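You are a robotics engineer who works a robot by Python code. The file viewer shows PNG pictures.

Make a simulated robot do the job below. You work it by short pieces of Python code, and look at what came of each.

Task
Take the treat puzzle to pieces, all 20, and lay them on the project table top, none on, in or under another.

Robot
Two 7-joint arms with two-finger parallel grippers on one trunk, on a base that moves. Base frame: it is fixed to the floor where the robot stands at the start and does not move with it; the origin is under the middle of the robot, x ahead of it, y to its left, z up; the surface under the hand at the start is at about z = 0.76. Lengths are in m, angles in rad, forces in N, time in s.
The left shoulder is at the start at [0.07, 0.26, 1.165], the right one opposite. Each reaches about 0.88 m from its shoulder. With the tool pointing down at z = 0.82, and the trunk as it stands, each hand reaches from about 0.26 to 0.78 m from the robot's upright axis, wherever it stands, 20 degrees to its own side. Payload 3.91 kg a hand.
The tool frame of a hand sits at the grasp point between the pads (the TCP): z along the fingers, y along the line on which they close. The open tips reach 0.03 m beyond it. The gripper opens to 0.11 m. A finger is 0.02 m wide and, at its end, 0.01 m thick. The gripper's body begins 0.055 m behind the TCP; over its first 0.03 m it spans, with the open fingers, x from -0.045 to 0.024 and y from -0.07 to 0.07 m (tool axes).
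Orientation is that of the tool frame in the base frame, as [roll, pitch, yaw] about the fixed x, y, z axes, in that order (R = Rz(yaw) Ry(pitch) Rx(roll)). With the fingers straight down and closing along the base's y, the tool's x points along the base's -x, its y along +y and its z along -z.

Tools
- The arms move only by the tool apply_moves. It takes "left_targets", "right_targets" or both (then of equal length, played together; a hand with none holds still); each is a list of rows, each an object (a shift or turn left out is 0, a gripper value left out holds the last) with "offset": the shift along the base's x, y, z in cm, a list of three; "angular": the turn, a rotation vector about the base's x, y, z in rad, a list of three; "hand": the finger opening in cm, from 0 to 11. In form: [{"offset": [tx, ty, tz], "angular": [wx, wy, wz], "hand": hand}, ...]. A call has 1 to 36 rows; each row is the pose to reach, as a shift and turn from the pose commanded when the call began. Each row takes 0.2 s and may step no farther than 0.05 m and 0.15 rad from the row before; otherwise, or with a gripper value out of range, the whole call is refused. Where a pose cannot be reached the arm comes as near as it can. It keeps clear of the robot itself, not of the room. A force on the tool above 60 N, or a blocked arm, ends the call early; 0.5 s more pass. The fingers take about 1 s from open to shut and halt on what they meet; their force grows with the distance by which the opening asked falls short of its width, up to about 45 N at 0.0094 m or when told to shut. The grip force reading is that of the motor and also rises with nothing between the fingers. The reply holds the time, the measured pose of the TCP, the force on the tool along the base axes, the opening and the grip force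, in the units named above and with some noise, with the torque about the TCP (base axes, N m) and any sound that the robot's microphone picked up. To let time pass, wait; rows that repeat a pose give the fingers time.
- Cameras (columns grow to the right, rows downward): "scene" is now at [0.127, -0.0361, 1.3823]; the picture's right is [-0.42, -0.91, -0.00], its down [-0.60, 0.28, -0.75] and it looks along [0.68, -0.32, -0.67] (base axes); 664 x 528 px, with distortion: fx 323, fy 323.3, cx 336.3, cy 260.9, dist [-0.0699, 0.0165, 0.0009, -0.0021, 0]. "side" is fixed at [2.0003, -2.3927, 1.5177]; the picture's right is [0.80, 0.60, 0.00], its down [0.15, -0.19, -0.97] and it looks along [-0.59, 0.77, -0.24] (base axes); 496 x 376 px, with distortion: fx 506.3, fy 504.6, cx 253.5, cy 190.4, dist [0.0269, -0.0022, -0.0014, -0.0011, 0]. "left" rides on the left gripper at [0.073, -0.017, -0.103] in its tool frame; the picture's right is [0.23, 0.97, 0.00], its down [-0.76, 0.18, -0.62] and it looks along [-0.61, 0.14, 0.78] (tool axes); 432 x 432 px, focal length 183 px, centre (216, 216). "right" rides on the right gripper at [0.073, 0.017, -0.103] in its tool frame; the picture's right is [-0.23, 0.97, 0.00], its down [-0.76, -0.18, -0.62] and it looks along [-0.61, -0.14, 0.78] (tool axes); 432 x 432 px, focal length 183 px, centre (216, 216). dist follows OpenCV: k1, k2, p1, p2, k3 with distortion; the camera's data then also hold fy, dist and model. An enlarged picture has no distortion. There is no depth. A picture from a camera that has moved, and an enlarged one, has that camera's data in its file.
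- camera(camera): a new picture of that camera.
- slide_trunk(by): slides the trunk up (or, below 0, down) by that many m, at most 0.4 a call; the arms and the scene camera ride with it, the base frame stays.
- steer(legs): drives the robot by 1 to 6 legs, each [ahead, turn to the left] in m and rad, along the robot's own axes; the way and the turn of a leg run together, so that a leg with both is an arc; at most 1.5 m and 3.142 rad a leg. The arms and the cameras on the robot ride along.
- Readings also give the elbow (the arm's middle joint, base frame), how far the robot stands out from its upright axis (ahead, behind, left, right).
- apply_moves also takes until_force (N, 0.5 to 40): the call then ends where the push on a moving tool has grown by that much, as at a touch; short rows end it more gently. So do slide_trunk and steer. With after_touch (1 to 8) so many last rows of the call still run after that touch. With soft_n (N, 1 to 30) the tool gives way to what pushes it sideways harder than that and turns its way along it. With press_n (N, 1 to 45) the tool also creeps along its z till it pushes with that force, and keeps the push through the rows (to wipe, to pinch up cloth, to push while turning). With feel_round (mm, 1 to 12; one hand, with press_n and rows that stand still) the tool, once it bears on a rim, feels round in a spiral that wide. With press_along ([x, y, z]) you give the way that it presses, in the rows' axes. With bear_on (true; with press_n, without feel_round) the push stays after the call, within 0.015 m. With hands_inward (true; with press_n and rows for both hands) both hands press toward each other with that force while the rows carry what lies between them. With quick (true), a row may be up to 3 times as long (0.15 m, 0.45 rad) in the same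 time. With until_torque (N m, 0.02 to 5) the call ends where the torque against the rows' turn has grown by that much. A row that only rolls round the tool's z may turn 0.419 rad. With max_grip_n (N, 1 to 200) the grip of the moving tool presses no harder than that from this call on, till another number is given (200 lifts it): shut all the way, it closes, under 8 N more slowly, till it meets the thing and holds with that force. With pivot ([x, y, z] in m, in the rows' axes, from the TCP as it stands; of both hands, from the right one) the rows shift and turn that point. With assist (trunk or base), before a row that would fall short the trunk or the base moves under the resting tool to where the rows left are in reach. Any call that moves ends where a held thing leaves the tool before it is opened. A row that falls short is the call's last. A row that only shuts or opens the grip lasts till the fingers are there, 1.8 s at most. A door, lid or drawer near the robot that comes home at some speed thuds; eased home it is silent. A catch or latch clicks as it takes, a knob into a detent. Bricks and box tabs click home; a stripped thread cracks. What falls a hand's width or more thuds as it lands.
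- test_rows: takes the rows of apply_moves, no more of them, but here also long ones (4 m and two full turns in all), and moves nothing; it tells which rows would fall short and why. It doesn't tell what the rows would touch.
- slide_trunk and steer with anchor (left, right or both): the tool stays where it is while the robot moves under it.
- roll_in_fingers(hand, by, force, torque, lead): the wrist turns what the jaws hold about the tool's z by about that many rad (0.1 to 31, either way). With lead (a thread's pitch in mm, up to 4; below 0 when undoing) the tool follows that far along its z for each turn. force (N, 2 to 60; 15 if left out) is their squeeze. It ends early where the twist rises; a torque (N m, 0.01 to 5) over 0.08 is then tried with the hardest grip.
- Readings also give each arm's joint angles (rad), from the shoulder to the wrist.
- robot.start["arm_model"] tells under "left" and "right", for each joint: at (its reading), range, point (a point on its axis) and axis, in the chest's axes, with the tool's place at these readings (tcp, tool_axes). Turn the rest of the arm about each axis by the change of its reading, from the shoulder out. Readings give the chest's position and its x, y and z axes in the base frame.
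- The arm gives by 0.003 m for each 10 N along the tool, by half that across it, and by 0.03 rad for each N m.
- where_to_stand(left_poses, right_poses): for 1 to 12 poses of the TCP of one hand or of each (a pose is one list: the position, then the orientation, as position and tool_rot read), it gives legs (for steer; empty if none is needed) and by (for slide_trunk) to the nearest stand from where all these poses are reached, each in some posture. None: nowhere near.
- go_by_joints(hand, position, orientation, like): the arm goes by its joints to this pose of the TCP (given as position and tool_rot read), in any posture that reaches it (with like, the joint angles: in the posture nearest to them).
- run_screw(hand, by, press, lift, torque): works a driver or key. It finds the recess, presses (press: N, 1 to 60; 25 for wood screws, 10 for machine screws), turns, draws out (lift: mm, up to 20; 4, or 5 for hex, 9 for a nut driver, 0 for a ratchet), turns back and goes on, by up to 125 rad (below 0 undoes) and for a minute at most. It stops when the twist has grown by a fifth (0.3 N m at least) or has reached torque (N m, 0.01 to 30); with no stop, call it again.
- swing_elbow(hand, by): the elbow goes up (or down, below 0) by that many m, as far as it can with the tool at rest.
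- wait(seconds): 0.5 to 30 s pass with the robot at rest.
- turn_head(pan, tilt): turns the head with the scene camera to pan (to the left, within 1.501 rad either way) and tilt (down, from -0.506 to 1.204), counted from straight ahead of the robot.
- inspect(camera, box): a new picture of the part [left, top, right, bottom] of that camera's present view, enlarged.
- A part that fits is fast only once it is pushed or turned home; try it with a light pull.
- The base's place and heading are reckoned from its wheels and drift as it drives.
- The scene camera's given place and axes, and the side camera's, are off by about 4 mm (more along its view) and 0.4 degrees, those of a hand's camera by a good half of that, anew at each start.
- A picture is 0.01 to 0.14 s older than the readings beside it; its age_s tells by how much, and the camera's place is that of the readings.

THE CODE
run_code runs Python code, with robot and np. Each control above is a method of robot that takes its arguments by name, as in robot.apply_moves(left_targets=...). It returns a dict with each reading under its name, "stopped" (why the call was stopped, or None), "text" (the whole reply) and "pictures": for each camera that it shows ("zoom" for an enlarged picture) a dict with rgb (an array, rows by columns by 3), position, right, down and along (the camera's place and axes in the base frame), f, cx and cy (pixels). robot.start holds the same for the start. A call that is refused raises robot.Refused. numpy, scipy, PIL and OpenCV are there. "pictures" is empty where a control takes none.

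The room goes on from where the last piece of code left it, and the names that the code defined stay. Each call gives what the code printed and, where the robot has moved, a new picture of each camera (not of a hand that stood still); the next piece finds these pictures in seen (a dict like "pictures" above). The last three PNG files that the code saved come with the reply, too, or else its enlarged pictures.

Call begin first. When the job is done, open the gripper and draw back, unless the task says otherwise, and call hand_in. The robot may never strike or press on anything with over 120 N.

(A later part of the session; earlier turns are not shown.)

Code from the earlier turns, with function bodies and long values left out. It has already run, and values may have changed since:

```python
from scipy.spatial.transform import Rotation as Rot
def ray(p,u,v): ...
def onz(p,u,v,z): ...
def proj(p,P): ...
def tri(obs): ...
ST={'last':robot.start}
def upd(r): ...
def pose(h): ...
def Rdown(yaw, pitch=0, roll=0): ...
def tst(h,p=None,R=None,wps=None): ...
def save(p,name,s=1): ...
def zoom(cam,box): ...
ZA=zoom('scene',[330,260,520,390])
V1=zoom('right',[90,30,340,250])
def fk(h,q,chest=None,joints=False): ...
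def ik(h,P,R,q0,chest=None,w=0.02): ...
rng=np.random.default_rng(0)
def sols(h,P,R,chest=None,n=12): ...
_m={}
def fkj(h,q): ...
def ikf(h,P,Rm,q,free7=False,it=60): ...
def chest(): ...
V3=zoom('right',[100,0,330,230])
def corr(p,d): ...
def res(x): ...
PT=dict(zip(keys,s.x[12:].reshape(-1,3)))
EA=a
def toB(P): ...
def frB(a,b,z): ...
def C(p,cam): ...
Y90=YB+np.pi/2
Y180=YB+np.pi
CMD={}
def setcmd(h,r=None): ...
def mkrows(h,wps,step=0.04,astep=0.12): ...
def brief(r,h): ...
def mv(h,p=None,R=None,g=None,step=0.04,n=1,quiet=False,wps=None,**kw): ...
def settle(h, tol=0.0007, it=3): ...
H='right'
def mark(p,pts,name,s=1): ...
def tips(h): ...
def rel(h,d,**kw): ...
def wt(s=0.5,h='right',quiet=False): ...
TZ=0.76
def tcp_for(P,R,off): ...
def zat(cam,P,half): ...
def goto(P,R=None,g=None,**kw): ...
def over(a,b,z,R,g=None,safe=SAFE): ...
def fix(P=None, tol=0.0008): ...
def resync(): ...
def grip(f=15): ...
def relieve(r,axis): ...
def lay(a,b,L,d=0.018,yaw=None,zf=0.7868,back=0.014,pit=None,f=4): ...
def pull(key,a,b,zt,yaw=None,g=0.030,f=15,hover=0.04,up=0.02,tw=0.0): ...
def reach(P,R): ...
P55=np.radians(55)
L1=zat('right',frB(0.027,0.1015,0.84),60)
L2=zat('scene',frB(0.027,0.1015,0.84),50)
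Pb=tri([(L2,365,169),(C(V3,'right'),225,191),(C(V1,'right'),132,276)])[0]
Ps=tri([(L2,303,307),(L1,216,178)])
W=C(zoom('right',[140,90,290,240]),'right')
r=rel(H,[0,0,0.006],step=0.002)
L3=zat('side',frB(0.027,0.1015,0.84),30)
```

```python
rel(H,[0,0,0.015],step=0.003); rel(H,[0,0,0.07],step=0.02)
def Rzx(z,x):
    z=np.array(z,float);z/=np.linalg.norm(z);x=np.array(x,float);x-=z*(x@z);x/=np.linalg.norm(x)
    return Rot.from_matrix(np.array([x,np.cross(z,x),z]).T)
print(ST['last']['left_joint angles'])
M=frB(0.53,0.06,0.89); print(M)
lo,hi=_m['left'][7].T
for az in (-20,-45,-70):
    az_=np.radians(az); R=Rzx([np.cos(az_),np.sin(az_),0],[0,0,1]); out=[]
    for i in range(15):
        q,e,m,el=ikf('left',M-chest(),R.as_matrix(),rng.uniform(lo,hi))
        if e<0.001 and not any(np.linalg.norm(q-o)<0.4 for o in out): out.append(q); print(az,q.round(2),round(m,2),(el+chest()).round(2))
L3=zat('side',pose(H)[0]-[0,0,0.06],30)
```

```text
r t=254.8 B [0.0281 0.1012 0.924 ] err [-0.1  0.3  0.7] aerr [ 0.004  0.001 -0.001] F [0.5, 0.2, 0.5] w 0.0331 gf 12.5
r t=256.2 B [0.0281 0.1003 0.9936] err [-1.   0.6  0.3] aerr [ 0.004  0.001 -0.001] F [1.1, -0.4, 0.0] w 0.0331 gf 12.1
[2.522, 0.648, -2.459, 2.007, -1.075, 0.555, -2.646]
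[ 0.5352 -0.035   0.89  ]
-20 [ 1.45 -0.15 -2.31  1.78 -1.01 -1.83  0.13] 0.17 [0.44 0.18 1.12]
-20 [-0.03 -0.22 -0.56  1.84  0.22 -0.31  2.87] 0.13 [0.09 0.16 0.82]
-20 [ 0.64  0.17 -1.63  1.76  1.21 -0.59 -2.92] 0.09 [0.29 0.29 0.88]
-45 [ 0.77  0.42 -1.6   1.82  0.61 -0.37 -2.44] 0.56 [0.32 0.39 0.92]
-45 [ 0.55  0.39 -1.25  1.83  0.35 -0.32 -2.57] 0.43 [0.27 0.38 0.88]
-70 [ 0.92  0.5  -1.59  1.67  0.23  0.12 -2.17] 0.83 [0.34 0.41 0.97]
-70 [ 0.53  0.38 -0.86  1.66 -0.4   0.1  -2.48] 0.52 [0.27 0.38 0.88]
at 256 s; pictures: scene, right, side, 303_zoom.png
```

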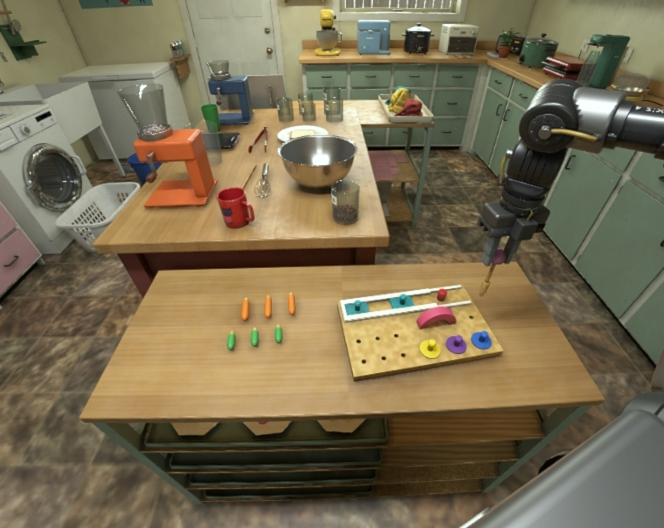

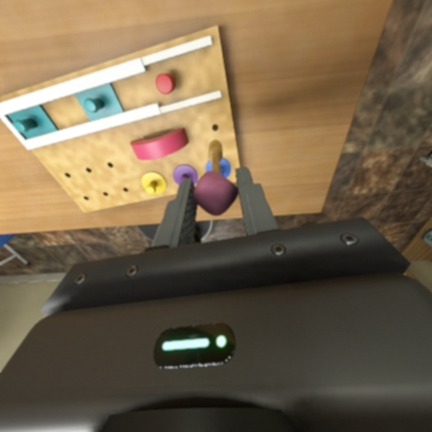

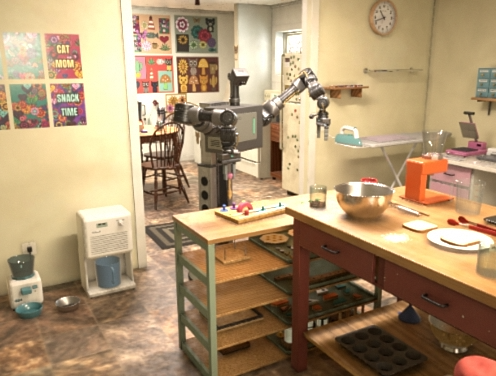

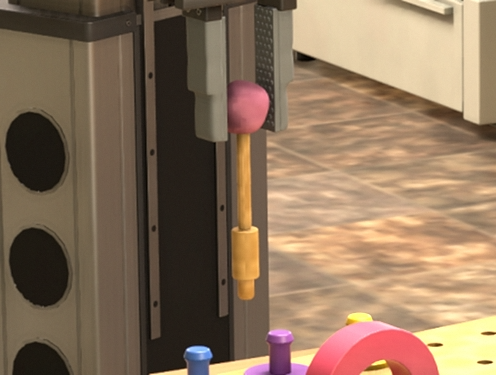

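```python
MA,MB=0.50,0.06
mv(H,frB(0.3,0.08,1.02),Rdown(Y90+0.7),quiet=True)
mv(H,frB(MA,MB,1.02),Rdown(Y90),quiet=True); fix(frB(MA,MB,1.02))
az_=np.radians(-75); dL=np.array([np.cos(az_),np.sin(az_),0]); RL=Rzx(dL,[0,0,1])
M=frB(MA,MB,1.02-0.1066)
wt(0.5,'left'); setcmd('left')
wps=[dict(p=M-dL*0.2+[0,0,0.07],R=RL),dict(p=M-dL*0.09)]
tst('left',wps=wps)
```

```text
r t=262.1 B [0.5007 0.0601 1.02  ] err [ 1.7 -0.3  0.4] aerr [-0.001  0.004 -0.   ] F [0.3, 0.0, 0.8] w 0.0331 gf 12.7
l t=262.6 B [ 0.8684 -0.1014  1.0893] err [ 0.8  1.  -1.4] aerr [0.001 0.001 0.   ] F [-0.8, -0.3, 0.7] w 0.1101 gf 0.0
every row is in reach
at 263 s; pictures: scene, right, side
```

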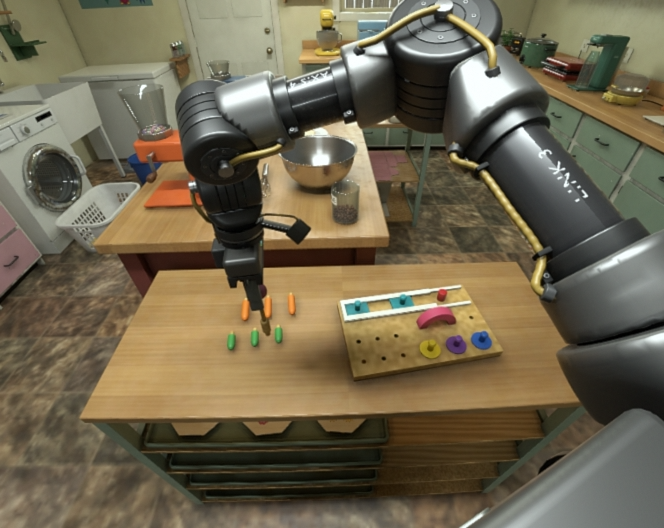

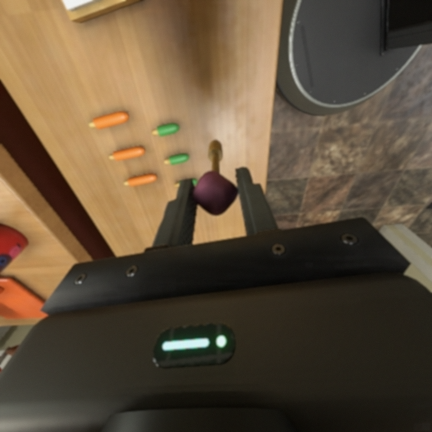

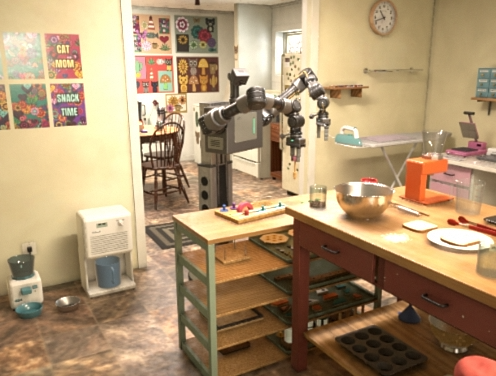

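```python
wps[0]['g']=0.045
r=mv('left',wps=wps); wt(0.5,'left'); print(r['left_joint angles'])
Pf=pose(H)[0]-[0,0,0.1066]
La=zat('left',Pf+[0,0,0.02],70); mark(La,[Pf],'a.png',1.2)
Lb=zat('scene',Pf,60); mark(Lb,[Pf],'b.png')
Lc=zat('side',Pf,35); mark(Lc,[Pf],'c.png')
```

```text
l t=266.9 B [0.5783 0.0168 0.914 ] err [ 2.3 -0.   0.6] aerr [-0.002 -0.005 -0.002] F [0.1, -0.5, 1.1] w 0.0453 gf 0.0
l t=267.4 B [0.5783 0.0164 0.9139] err [1.9 0.1 0.5] aerr [-0.    -0.005  0.003] F [-0.5, 0.5, -0.4] w 0.0453 gf 0.0
[1.119, 0.656, -1.881, 1.819, 0.405, 0.19, -2.066]
at 267 s; pictures: scene, left, side, a.png, b.png, c.png
```

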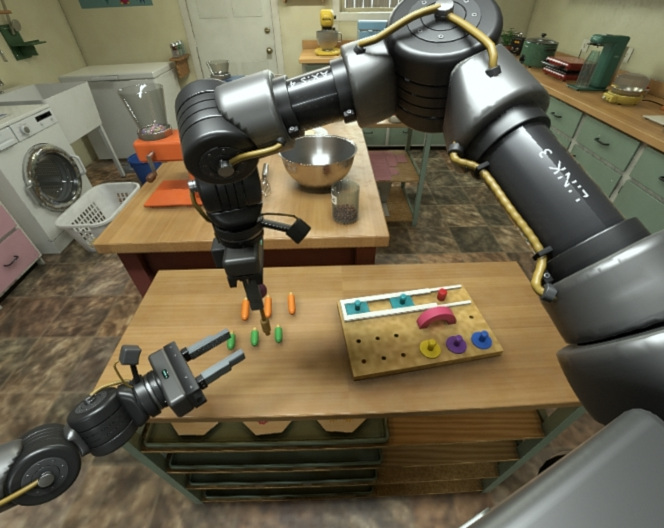

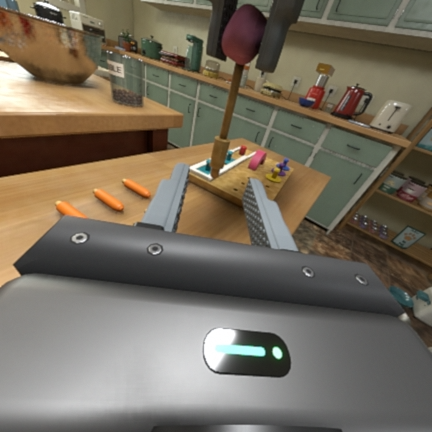

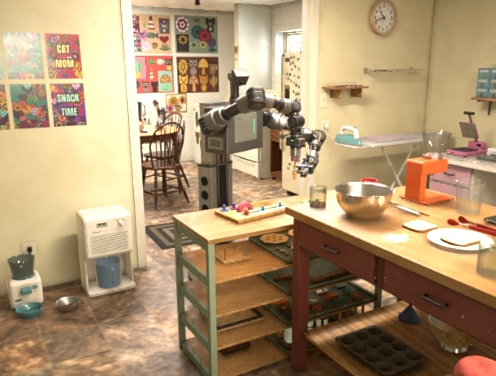

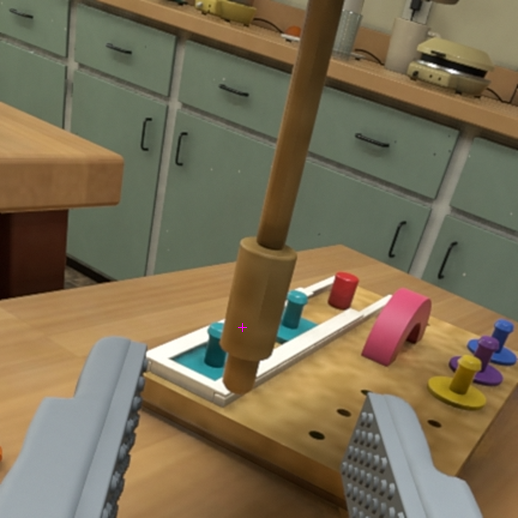

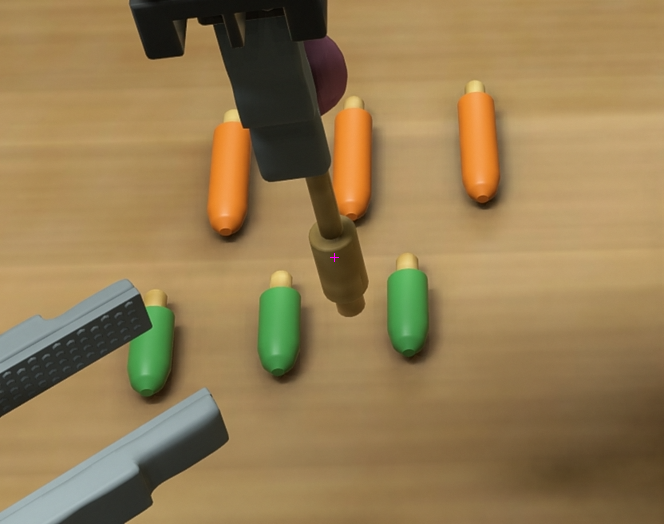

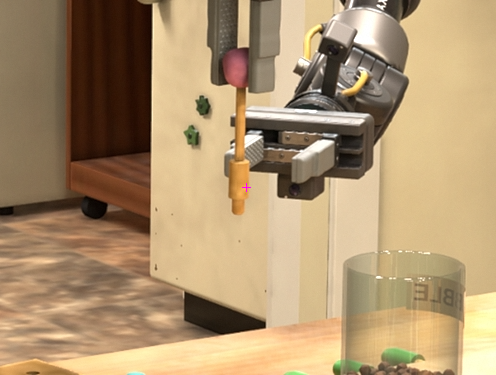

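```python
X,e=tri([(La,259/1.2,304/1.2),(Lb,338,262)]); print(X,e,Pf)
T=(X+Pf)/2-dL*0.02; T[2]=Pf[2]
H='left'
mv(H,T,step=0.015); fix(T)
r=grip(25); r=relieve(r,RL.apply([0,1,0])); brief(r,'right')
H='right'
La=zoom('left',[150,10,300,220])
```

```text
[ 0.5229 -0.064   0.9194] [0.0023, 0.0023] [ 0.5275 -0.0634  0.9131]
l t=269.0 B [0.5172 0.0491 0.9148] err [ 1.3 -0.1  1.7] aerr [-0.002 -0.005  0.001] F [-0.4, 0.1, -0.2] w 0.0453 gf 0.1
l t=270.6 B [0.5169 0.0465 0.9116] err [0.  0.3 0.1] aerr [-0.    -0.004  0.001] F [0.3, 0.2, 0.5] w 0.0453 gf 0.0
r t=273.6 B [0.5004 0.06   1.0196] err [ 1.5 -0.5  0. ] aerr [-0.001  0.004  0.002] F [-2.4, 0.5, -0.1] w 0.0331 gf 12.5
r t=273.6 B [0.5004 0.06   1.0196] err [ 1.5 -0.5  0. ] aerr [-0.001  0.004  0.002] F [-2.4, 0.5, -0.1] w 0.0331 gf 12.5
at 274 s; pictures: scene, left, side, 328_zoom.png
```

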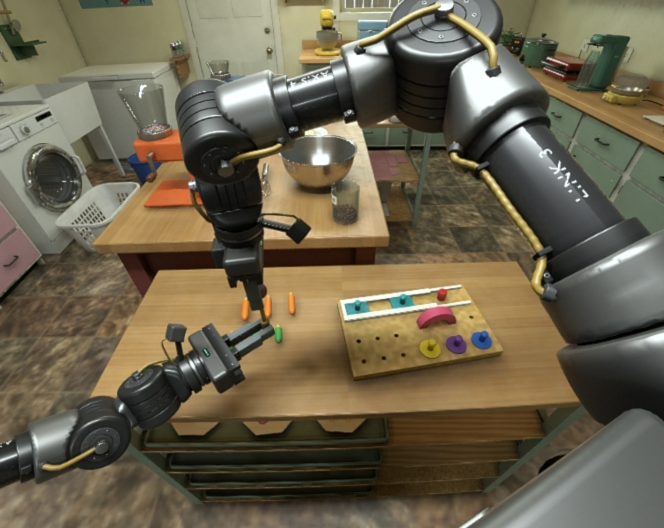

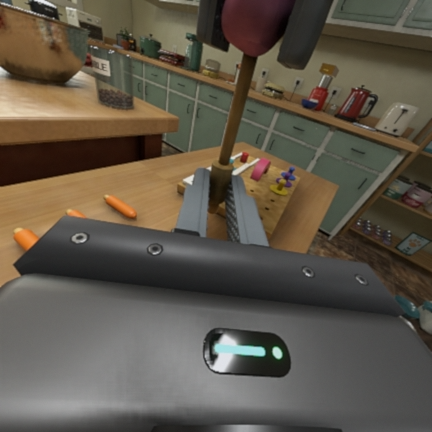

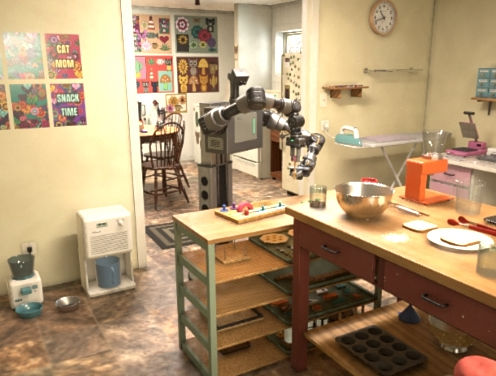

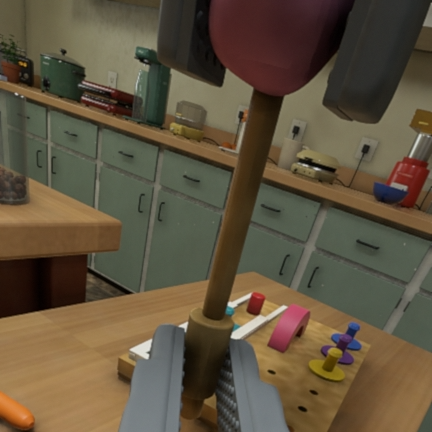

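```python
brief(ST['last'],'left')
mv(H,g=0.0,n=2,max_grip_n=22,quiet=True)
for i in range(7):
    r=rel(H,[0,0,0.002],n=2,quiet=True); t=r['text']; r=wt(0.5); 
    heard=[l for l in (t+'\n'+r['text']).split('\n') if 'heard' in l]
    print('   left',r['left_force'],r['left_position'],r['left_grip_width'],heard)
    if heard or r['right_force'][2]<-13: break
La=zoom('left',[150,0,320,220])
```

```text
l t=273.6 B [0.5181 0.0472 0.9124] err [1.  1.3 0.9] aerr [-0.002  0.006  0.002] F [0.9, -1.1, 0.2] w 0.0148 gf 21.6
r t=275.2 B [0.4999 0.0594 1.02  ] err [ 0.8 -0.8 -1.6] aerr [-0.005 -0.003  0.002] F [-1.5, 0.2, -1.9] w 0.0327 gf 21.1
   left [1.6, -0.3, 2.5] [0.519, -0.0443, 0.9149] 0.0147 []
r t=276.7 B [0.4999 0.0593 1.0216] err [ 0.7 -0.8 -2. ] aerr [-0.006 -0.004  0.003] F [-1.5, 0.2, -4.2] w 0.0327 gf 21.6
   left [2.3, -0.8, 4.6] [0.5188, -0.0447, 0.9152] 0.0148 []
r t=277.9 B [0.501  0.058  1.0243] err [-0.2  0.6 -1.3] aerr [-0.008 -0.005  0.002] F [-1.7, -0.2, -8.0] w 0.0327 gf 21.2
   left [0.5, -0.1, 8.4] [0.519, -0.0437, 0.9166] 0.0148 []
r t=279.1 B [0.4998 0.0584 1.0257] err [-0.2 -0.7 -1.9] aerr [-0.008 -0.007  0.002] F [-1.4, 1.0, -10.7] w 0.0327 gf 21.1
   left [1.5, 0.2, 10.8] [0.5189, -0.0441, 0.9173] 0.0148 []
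r t=280.3 B [0.4995 0.0583 1.0251] err [-0.3 -1.  -4.5] aerr [-0.008 -0.007  0.002] F [-1.1, -0.3, -13.3] w 0.0327 gf 21.8
   left [1.7, 0.3, 12.6] [0.5194, -0.0437, 0.9191] 0.0148 []
at 280 s; pictures: scene, right, left, side, 341_zoom.png
```

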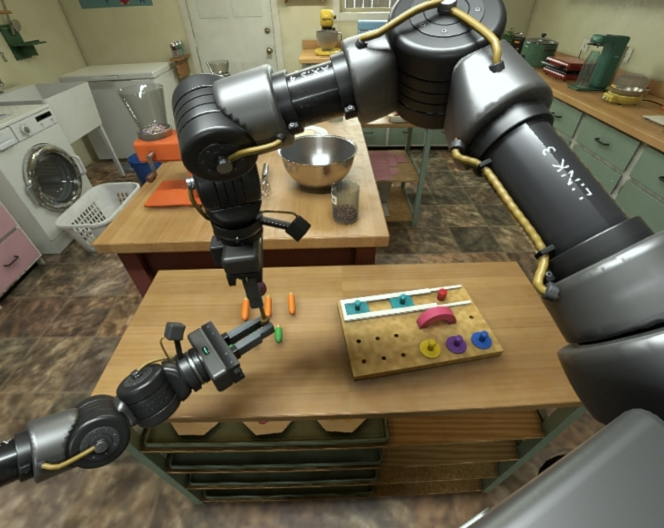

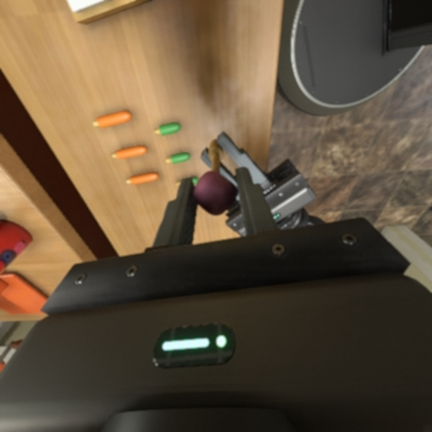

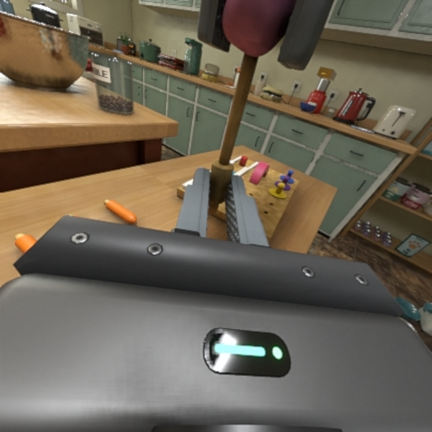

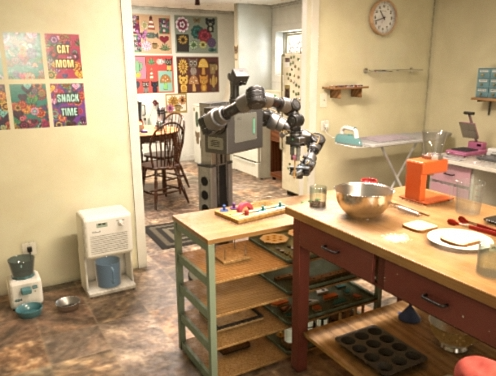

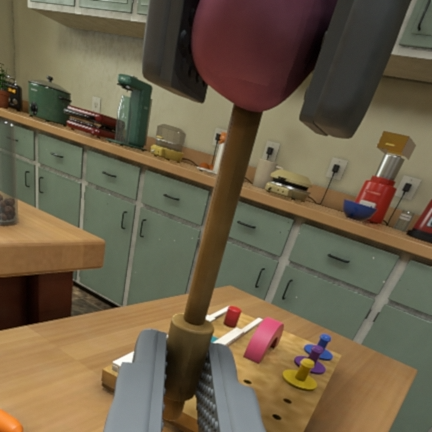

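```python
rel(H,[0,0,-0.010],step=0.002); wt()
mv(H,g=0.06,n=4,quiet=True)
rel(H,[0,0,0.045],step=0.015)
r=rel('left',-dL*0.07,step=0.02)
r=rel('left',np.array([0.04,0.16,0.0]),step=0.03)
over(0.163,0.033,0.86,Rdown(Y180),g=0.034,safe=0.95); fix(frB(0.163,0.033,0.86))
W=C(zoom('right',[150,100,280,230]),'right'); mark(W,[PT['yellow'],PT['purple']],'a.png',1.2)
```

```text
r t=281.7 B [0.4999 0.0572 1.0205] err [-1.3 -0.3  0.9] aerr [-0.003 -0.005  0.003] F [-1.4, -1.9, -1.5] w 0.0327 gf 21.4
r t=282.2 B [0.4998 0.0573 1.0202] err [-1.2 -0.4  0.6] aerr [-0.003 -0.003  0.003] F [-1.2, -1.5, -0.6] w 0.0327 gf 21.0
r t=284.7 B [0.5    0.0589 1.0666] err [ 0.4 -0.6  2. ] aerr [-0.005 -0.003 -0.007] F [0.0, 0.3, 0.8] w 0.0597 gf 0.1
l t=286.0 B [0.5769 0.0118 0.9119] err [ 0.5 -0.3  0.4] aerr [ 0.001 -0.003  0.004] F [0.7, -0.7, 0.2] w 0.0148 gf 26.3
l t=287.8 B [0.7409 0.0068 0.9125] err [-1.1 -0.8  1. ] aerr [ 0.001 -0.003  0.006] F [-0.5, 0.1, -0.9] w 0.0148 gf 26.6
r t=294.3 B [0.165  0.0346 0.8619] err [1.2 1.1 0.7] aerr [ 0.    -0.001  0.001] F [-0.4, -0.3, 0.7] w 0.0345 gf 0.0
at 294 s; pictures: scene, right, left, side, a.png
```

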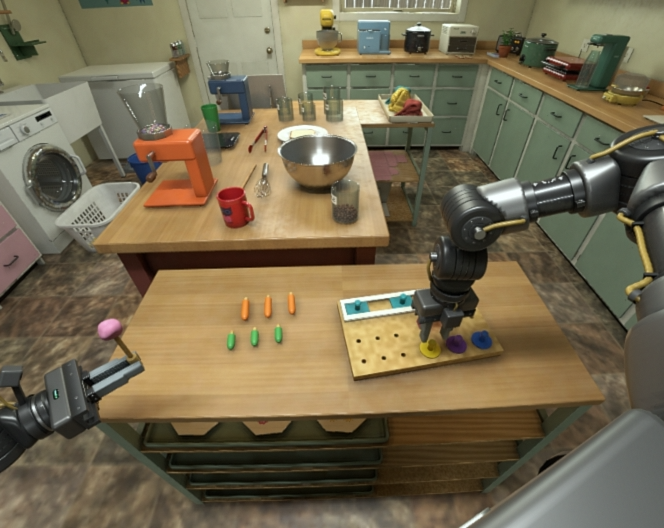

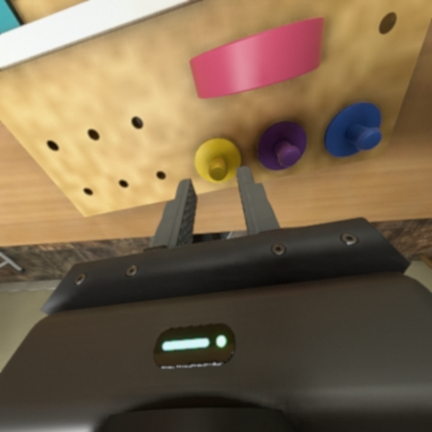

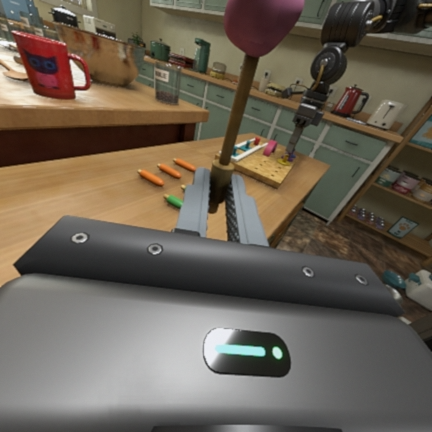

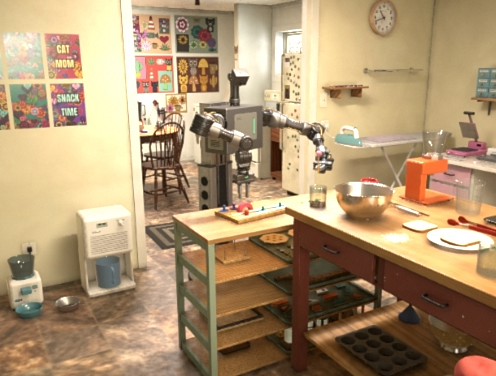

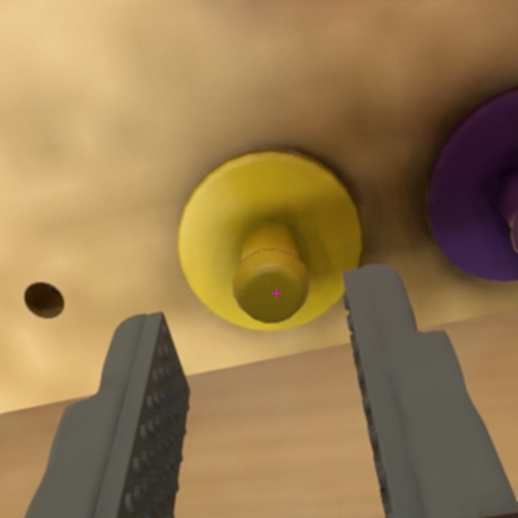

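```python
rel(H,[0,0,-0.038],step=0.012,quiet=True); fix(frB(0.1632,0.033,0.822))
r=grip(15); r=relieve(r,EA)
r=rel(H,[0,0,0.005],step=0.002); wt()
assert abs(ST['last']['right_force'][2])<10
r=rel(H,[0,0,0.012],step=0.002); wt()
assert abs(ST['last']['right_force'][2])<3
r=rel(H,[0,0,0.05],step=0.015); wt()
z1=zat('right',frB(0.163,0.033,0.79),55)
z2=zat('side',frB(0.163,0.033,0.83),30)
z3=zat('scene',frB(0.163,0.033,0.79),50)
```

```text
r t=297.4 B [0.1633 0.0327 0.8231] err [-0.3 -0.3  0.9] aerr [ 0.    -0.001  0.001] F [0.1, 0.2, -0.6] w 0.0345 gf 0.1
r t=300.1 B [0.1644 0.0331 0.8227] err [0.4 0.7 0.5] aerr [ 0.001 -0.     0.001] F [-0.6, -0.8, 0.1] w 0.0165 gf 13.4
r t=301.0 B [0.1642 0.0324 0.8283] err [-0.3  0.7  1.1] aerr [ 0.001 -0.     0.001] F [0.3, -0.6, -0.4] w 0.0165 gf 13.3
r t=301.5 B [0.1641 0.0324 0.8283] err [-0.3  0.6  1.1] aerr [ 0.001 -0.     0.001] F [-0.3, -0.2, -0.3] w 0.0165 gf 13.0
r t=303.1 B [0.1635 0.0344 0.8397] err [ 1.4 -0.5  0.5] aerr [ 0.001 -0.     0.001] F [-0.5, -0.4, 0.0] w 0.0165 gf 13.6
r t=303.6 B [0.1636 0.0348 0.8396] err [ 1.8 -0.5  0.4] aerr [ 0.001 -0.     0.001] F [-0.1, 0.9, -0.2] w 0.0165 gf 13.1
r t=304.9 B [0.165  0.0333 0.8888] err [ 0.8  1.2 -0.4] aerr [ 0.    -0.001  0.001] F [0.6, -0.1, -0.6] w 0.0165 gf 12.8
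r t=305.4 B [0.1649 0.0333 0.8885] err [ 0.7  1.1 -0.7] aerr [ 0.001 -0.     0.001] F [-0.5, 0.7, 0.3] w 0.0165 gf 12.7
at 305 s; pictures: scene, right, side, 369_zoom.png, 371_zoom.png, 373_zoom.png
```

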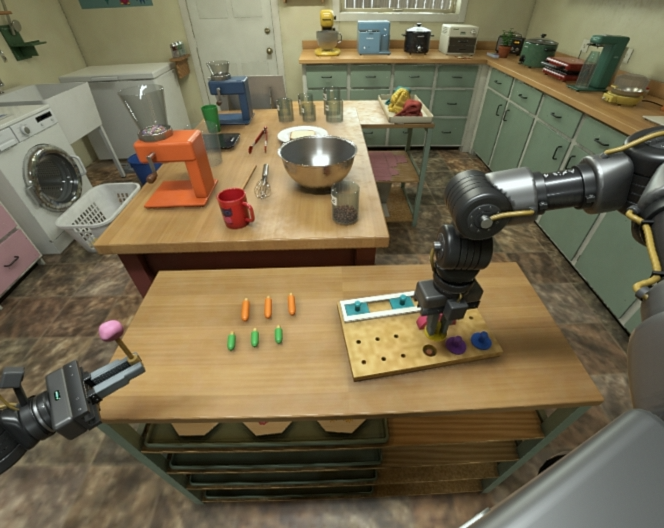

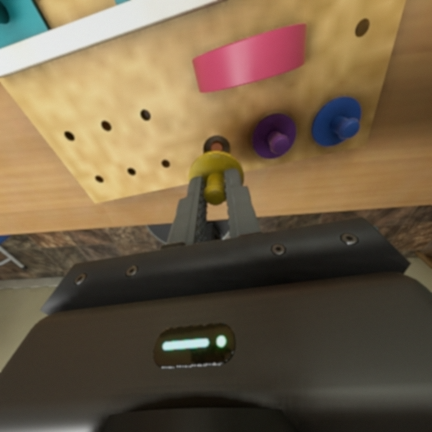

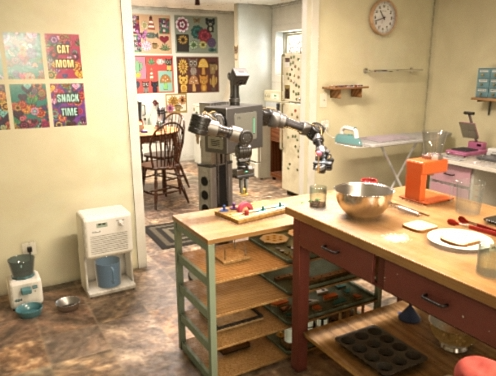

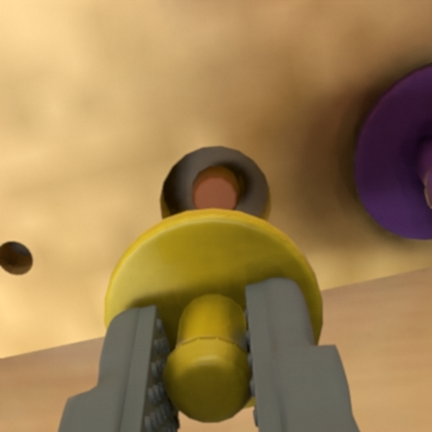

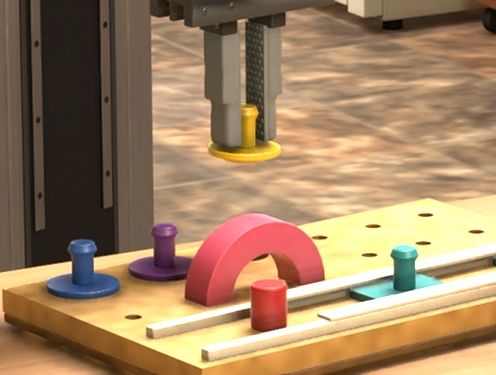

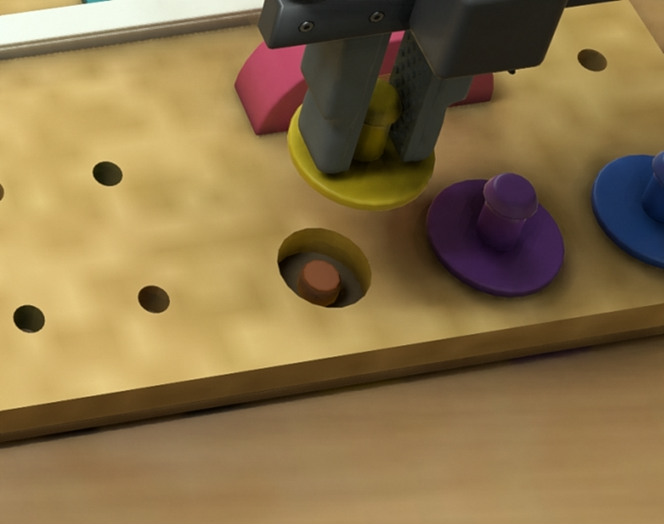

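```python
def put(a,b,zexp,g,yaw=None,safe=0.89,above=0.012,uf=2.5,down=0.006,back=0.045):
    R=CMD[H][1] if yaw is None else Rdown(yaw)
    over(a,b,zexp+above+0.01,R,safe=safe)
    mv(H,frB(a,b,zexp+above),step=0.005,quiet=True); wt(0.5,H,quiet=True)
    r=mv(H,frB(a,b,zexp-down),step=0.001,until_force=uf,quiet=True); r=wt(0.5,H)
    w=r[H+'_grip_width']
    mv(H,g=w+0.005,n=3,quiet=True); mv(H,g=g,n=3,quiet=True)
    rel(H,[0,0,back],step=0.012,quiet=True)
put(0.03,-0.052,0.8227-0.022,0.034)
over(0.163,-0.02,0.88,Rdown(Y180),g=0.06,safe=0.88); wt()
T1=zat('right',frB(0.163,0.033,0.78),36)
mv(H,frB(0.163,0.05,0.86),quiet=True); wt()
T2=zat('right',frB(0.163,0.033,0.78),36)
mv(H,frB(0.24,0.033,0.88),Rdown(Y90),quiet=True); wt()
T3=zat('right',frB(0.163,0.033,0.78),36)
```

```text
r t=312.4 B [ 0.0294 -0.0526  0.8022] err [-0.7 -0.4  0. ] aerr [0.001 0.001 0.001] F [-0.6, 0.6, -0.3] w 0.0165 gf 12.7
   >> stopped in row 14 (right hand): the force on the tool changed by as much as was asked; the commanded pose now lies on the row's line, as far along as the tool got
r t=312.9 B [ 0.0294 -0.0526  0.8022] err [-0.7 -0.4  0. ] aerr [0.001 0.001 0.001] F [-0.4, 0.9, -0.2] w 0.0165 gf 12.3
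r t=318.8 B [ 0.1624 -0.0214  0.8766] err [-1.5 -0.3 -3.4] aerr [ 0.002 -0.    -0.001] F [0.3, -0.7, -0.4] w 0.0596 gf 0.0
r t=320.1 B [0.1629 0.0501 0.8581] err [ 0.1 -0.1 -1.9] aerr [ 0.003 -0.001  0.   ] F [-0.6, -0.5, -1.0] w 0.0596 gf 0.1
r t=323.8 B [0.2402 0.0341 0.8804] err [ 1.1 -0.1  0.4] aerr [-0.004 -0.002 -0.   ] F [-0.2, -0.3, 0.3] w 0.0596 gf 0.0
at 324 s; pictures: scene, right, side, 387_zoom.png, 391_zoom.png, 395_zoom.png
```

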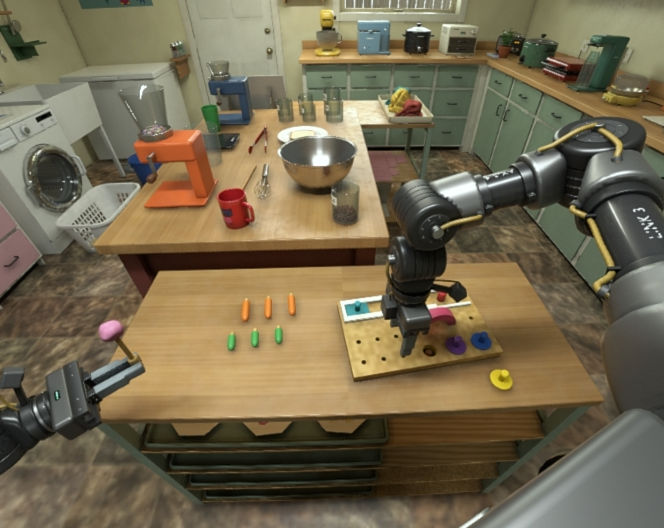

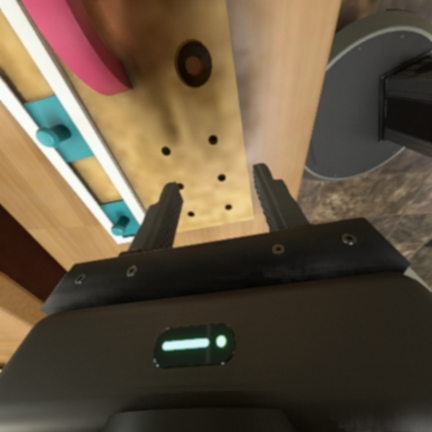

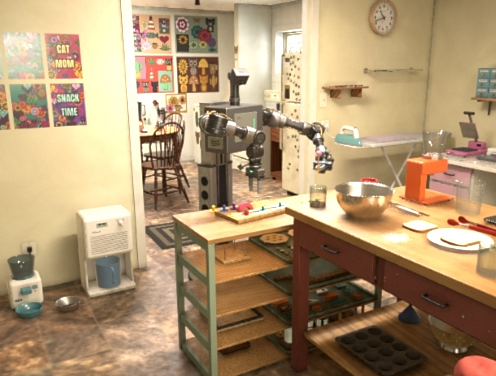

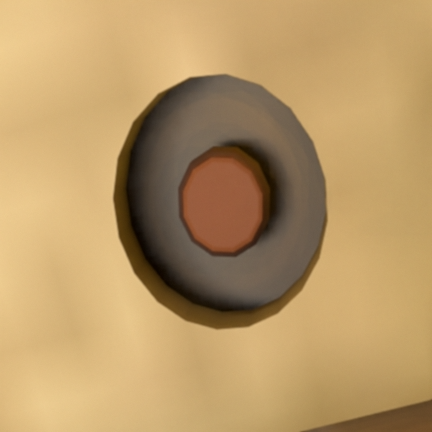

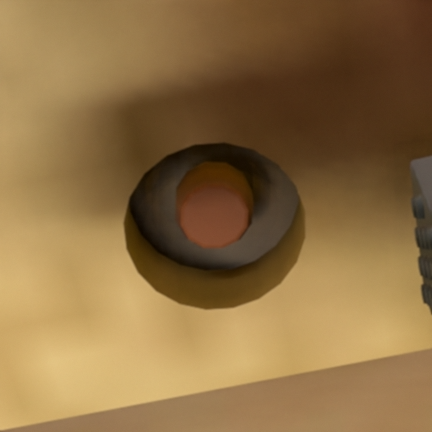

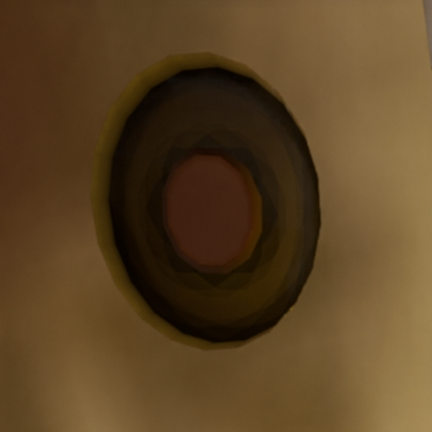

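```python
X,e=tri([(T1,221,204),(T2,214,215),(T3,208,212)]); print('treat top',toB(X),e)
def circ(p,uvs,z):
    Q=np.array([toB(onz(p,u,v,z))[:2] for u,v in uvs]); A=np.c_[2*Q,np.ones(len(Q))]; s=np.linalg.lstsq(A,(Q**2).sum(1),rcond=None)[0]
    return s[:2],2*np.sqrt(s[2]+s[:2]@s[:2])
rim1=[(113,205),(220,74),(327,205),(220,329),(140,113),(295,283)]
rim2=[(124,226),(215,143),(305,220),(215,309)]
rim3=[(92,180),(200,52),(321,210),(215,350)]
for z in (0.780,0.782,0.784): print(z,circ(T1,rim1,z),circ(T2,rim2,z),circ(T3,rim3,z))
print('treat',circ(T1,[(178,205),(221,151),(267,205),(221,257)],X[2]))
for z in (0.764,0.767,0.770,0.773): print('floor',z,circ(T2,[(129,205),(160,252),(215,270),(270,250),(301,200)],z),circ(T1,[(127,190),(160,278),(230,311),(300,270)],z))
```

```text
treat top [0.1623 0.0342 0.7812] [0.0007, 0.0005, 0.0003]
0.78 (array([0.1624, 0.0342]), np.float64(0.032223072102802175)) (array([0.1634, 0.0305]), np.float64(0.03272895858020171)) (array([0.1622, 0.034 ]), np.float64(0.03277895895045962))
0.782 (array([0.1622, 0.0344]), np.float64(0.031901178376842074)) (array([0.1633, 0.0315]), np.float64(0.032369319870240665)) (array([0.1623, 0.0339]), np.float64(0.032457923552878104))
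0.784 (array([0.1621, 0.0345]), np.float64(0.03157928465088038)) (array([0.1631, 0.0324]), np.float64(0.032009681160281765)) (array([0.1623, 0.0337]), np.float64(0.03213688815529845))
treat (array([0.1617, 0.0345]), np.float64(0.013502319279708937))
floor 0.764 (array([0.163 , 0.0305]), np.float64(0.03355177897472334)) (array([0.1626, 0.0336]), np.float64(0.031705762568537695))
floor 0.767 (array([0.1628, 0.0319]), np.float64(0.03304344490006793)) (array([0.1624, 0.0338]), np.float64(0.031265831209093944))
floor 0.77 (array([0.1626, 0.0332]), np.float64(0.03253511082541331)) (array([0.1621, 0.034 ]), np.float64(0.030825899849645146))
floor 0.773 (array([0.1623, 0.0346]), np.float64(0.032026776750756734)) (array([0.1619, 0.0343]), np.float64(0.030385968490194967))
at 324 s; pictures: none, as the robot has not moved
```

```python
SAFE=0.895
pull('red',0.0791,0.1716,0.819,g=0.036,hover=0.035,up=0.022)
rel(H,[0,0,0.04],step=0.02,quiet=True)
z2=zat('side',pose(H)[0]-[0,0,0.04],30); save(z2,'b.png')
```

```text
r t=330.5 B [0.0811 0.1716 0.8558] err [-0.1  0.7 -0.2] aerr [ 0.002 -0.001 -0.007] F [-0.6, -0.3, 0.9] w 0.0362 gf 0.0
r t=333.0 B [0.0807 0.1725 0.8194] err [ 0.8 -0.3  0.2] aerr [ 0.002 -0.001 -0.007] F [0.0, -0.1, -1.0] w 0.0362 gf 0.1
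r t=335.6 B [0.0778 0.1715 0.8193] err [-1.  -2.9  0.1] aerr [-0.003 -0.005 -0.008] F [0.2, -5.7, 1.8] w 0.0209 gf 11.9
r t=336.7 B [0.0777 0.1715 0.8193] err [-0.7 -1.6  0.1] aerr [-0.001 -0.006 -0.006] F [0.7, -3.5, 1.4] w 0.0209 gf 12.4
r t=337.9 B [0.0785 0.1727 0.8218] err [ 0.7 -1.1 -3.4] aerr [ 0.    -0.001 -0.006] F [1.0, -0.1, -7.2] w 0.0207 gf 13.5
r t=339.8 B [0.0796 0.172  0.8396] err [ 0.3  0.1 -1.6] aerr [ 0.001 -0.    -0.006] F [-0.5, 0.2, -0.3] w 0.0207 gf 13.1
   >> heard: pop
r t=340.3 B [0.0795 0.172  0.8396] err [ 0.3 -0.  -1.6] aerr [ 0.001 -0.    -0.006] F [-0.4, 0.5, 0.7] w 0.0207 gf 13.1
at 341 s; pictures: scene, right, left, side, a.png, b.png
```

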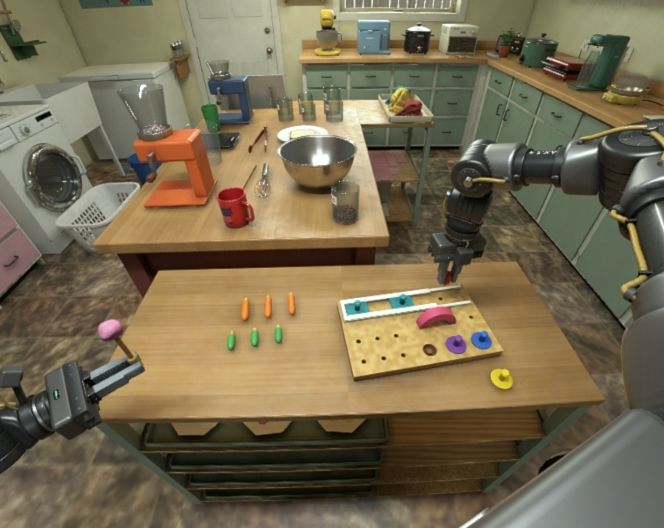

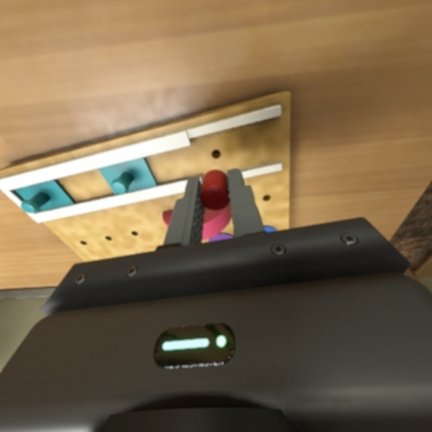

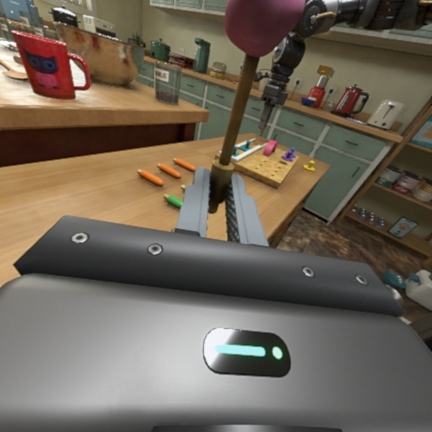

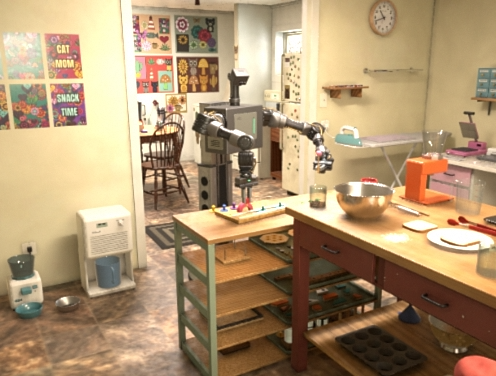

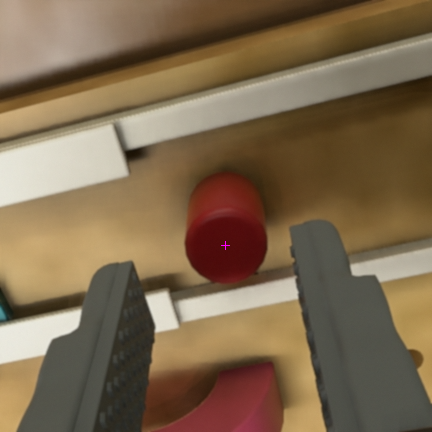

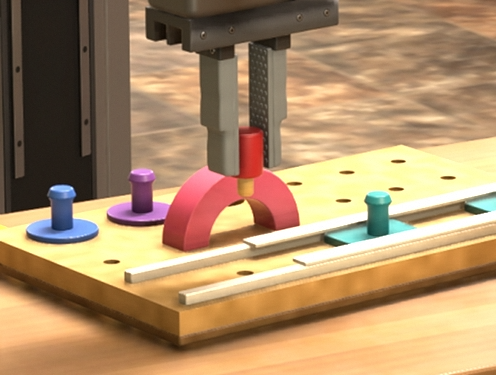

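```python
print(reach(tcp_for(frB(0.435,0.185,TZ+0.004),Rdown(Y180,P55),[0,0,0.047]),Rdown(Y180,P55)))
over(0.38,0.14,0.90,Rdown(Y180),safe=0.90)
z=lay(0.435,0.185,0.047,d=0.021,zf=0.7868,back=0.005,pit=P55); save(z,'a.png')
over(0.13,0.10,0.90,Rdown(Y180),g=0.11,safe=0.90); wt()
A1=zat('right',frB(0.13,0.10,0.80),75); save(A1,'b.png',1.5)
mv(H,frB(0.14,0.10,0.90),Rdown(Y90),quiet=True); wt()
A2=zat('right',frB(0.13,0.10,0.80),75); save(A2,'c.png',1.5)
```

```text
(array([ 1.43,  0.07, -2.21,  1.62, -1.34, -1.08,  0.51]), np.float64(0.0), np.float64(0.12), array([ 0.44, -0.26,  1.11]))
r t=350.4 B [0.4326 0.1484 0.7957] err [ 1.8 -2.5 -0.6] aerr [0.009 0.002 0.   ] F [-0.5, 0.2, -0.7] w 0.0214 gf 5.8
r t=353.3 B [0.4335 0.1417 0.7879] err [ 0.4 -1.1 -0.4] aerr [ 0.006 -0.005 -0.004] F [0.3, -2.1, 3.0] w 0.0214 gf 6.1
r t=363.4 B [0.1302 0.0986 0.9012] err [-1.4  0.6  1.2] aerr [-0.     0.002  0.001] F [-0.5, -0.1, 0.2] w 0.1101 gf 0.0
r t=367.2 B [0.1401 0.1004 0.8982] err [ 0.4  0.  -1.8] aerr [-0.001  0.003 -0.   ] F [0.2, -0.4, -0.2] w 0.1101 gf 0.1
at 367 s; pictures: scene, right, left, side, a.png, b.png, c.png
```

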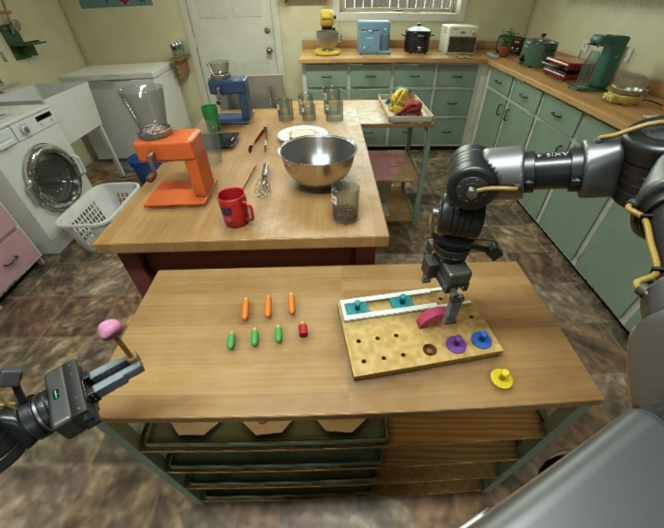

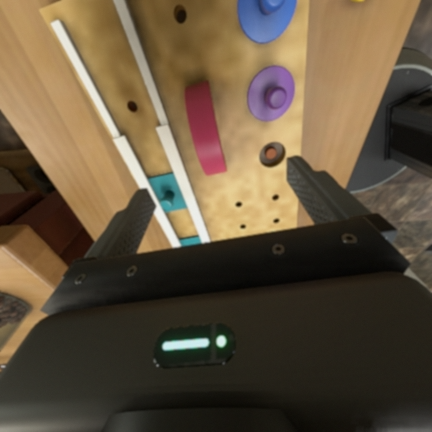

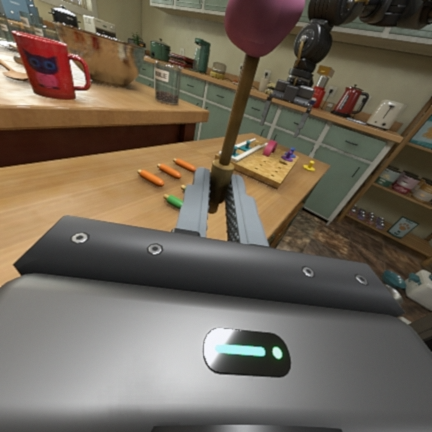

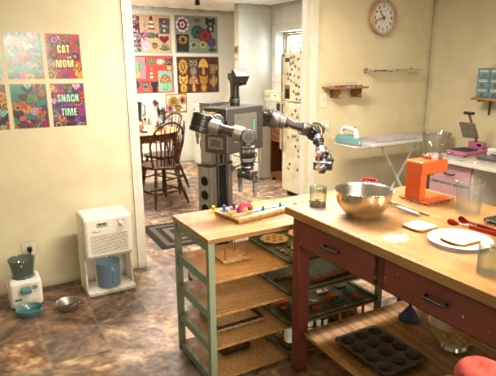

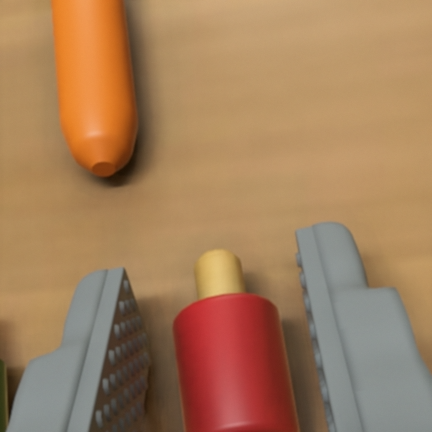

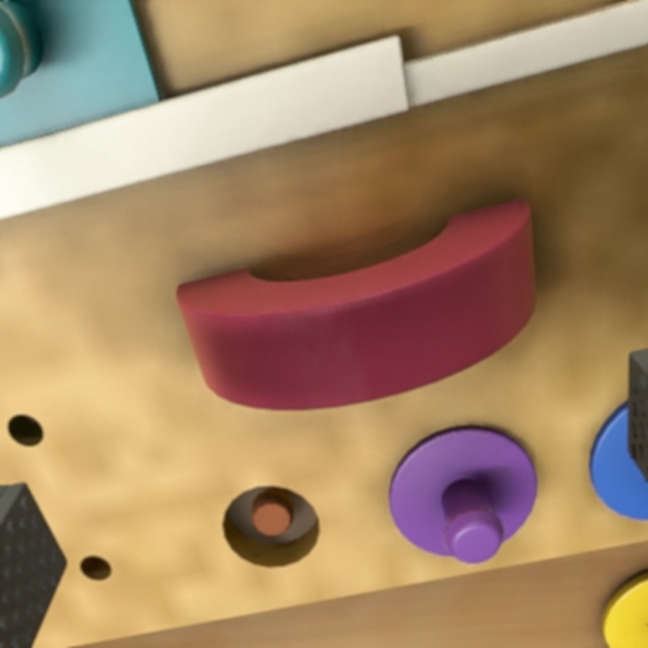

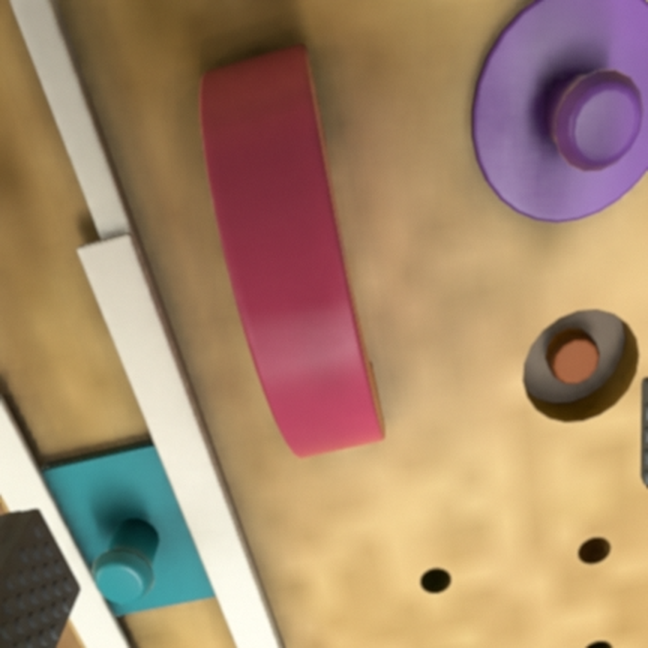

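```python
for uv in [(177,290),(248,269),(449,220),(527,201)]: print(toB(onz(A1,uv[0]/1.5,uv[1]/1.5,0.783)))
for uv in [(203,74),(306,46)]: print(toB(onz(A2,uv[0]/1.5,uv[1]/1.5,0.783)))
ZAc=C(ZA,'scene')
for uv in [(308,254),(341,249),(410,240),(437,237)]: print(toB(onz(ZAc,*uv,0.783)))
print('well',toB(onz(A1,271/1.5,526/1.5,0.783)),toB(onz(A2,581/1.5,365/1.5,0.783)))
print('lip end',*[toB(tri(o)[0]) for o in ([(A1,400/1.5,35/1.5),(A2,78/1.5,249/1.5)],[(A1,409/1.5,108/1.5),(A2,131/1.5,235/1.5)])])
for o in ([(A1,25/1.5,429/1.5),(A2,435/1.5,580/1.5)],[(A1,95/1.5,567/1.5),(A2,594/1.5,550/1.5)]): print('hole',toB(tri(o)[0]))
```

```text
[0.1672 0.1123 0.783 ]
[0.1472 0.1132 0.783 ]
[0.0941 0.1132 0.783 ]
[0.0745 0.1132 0.783 ]
[0.0749 0.1151 0.783 ]
[0.0752 0.091  0.783 ]
[0.1651 0.0916 0.783 ]
[0.1416 0.0918 0.783 ]
[0.0925 0.0911 0.783 ]
[0.0733 0.0904 0.783 ]
well [0.1624 0.0344 0.783 ] [0.1622 0.0335 0.783 ]
lip end [0.1009 0.1544 0.794 ] [0.101  0.1409 0.7934]
hole [0.2246 0.0844 0.784 ]
hole [0.2251 0.0317 0.7831]
at 367 s; pictures: none, as the robot has not moved
```

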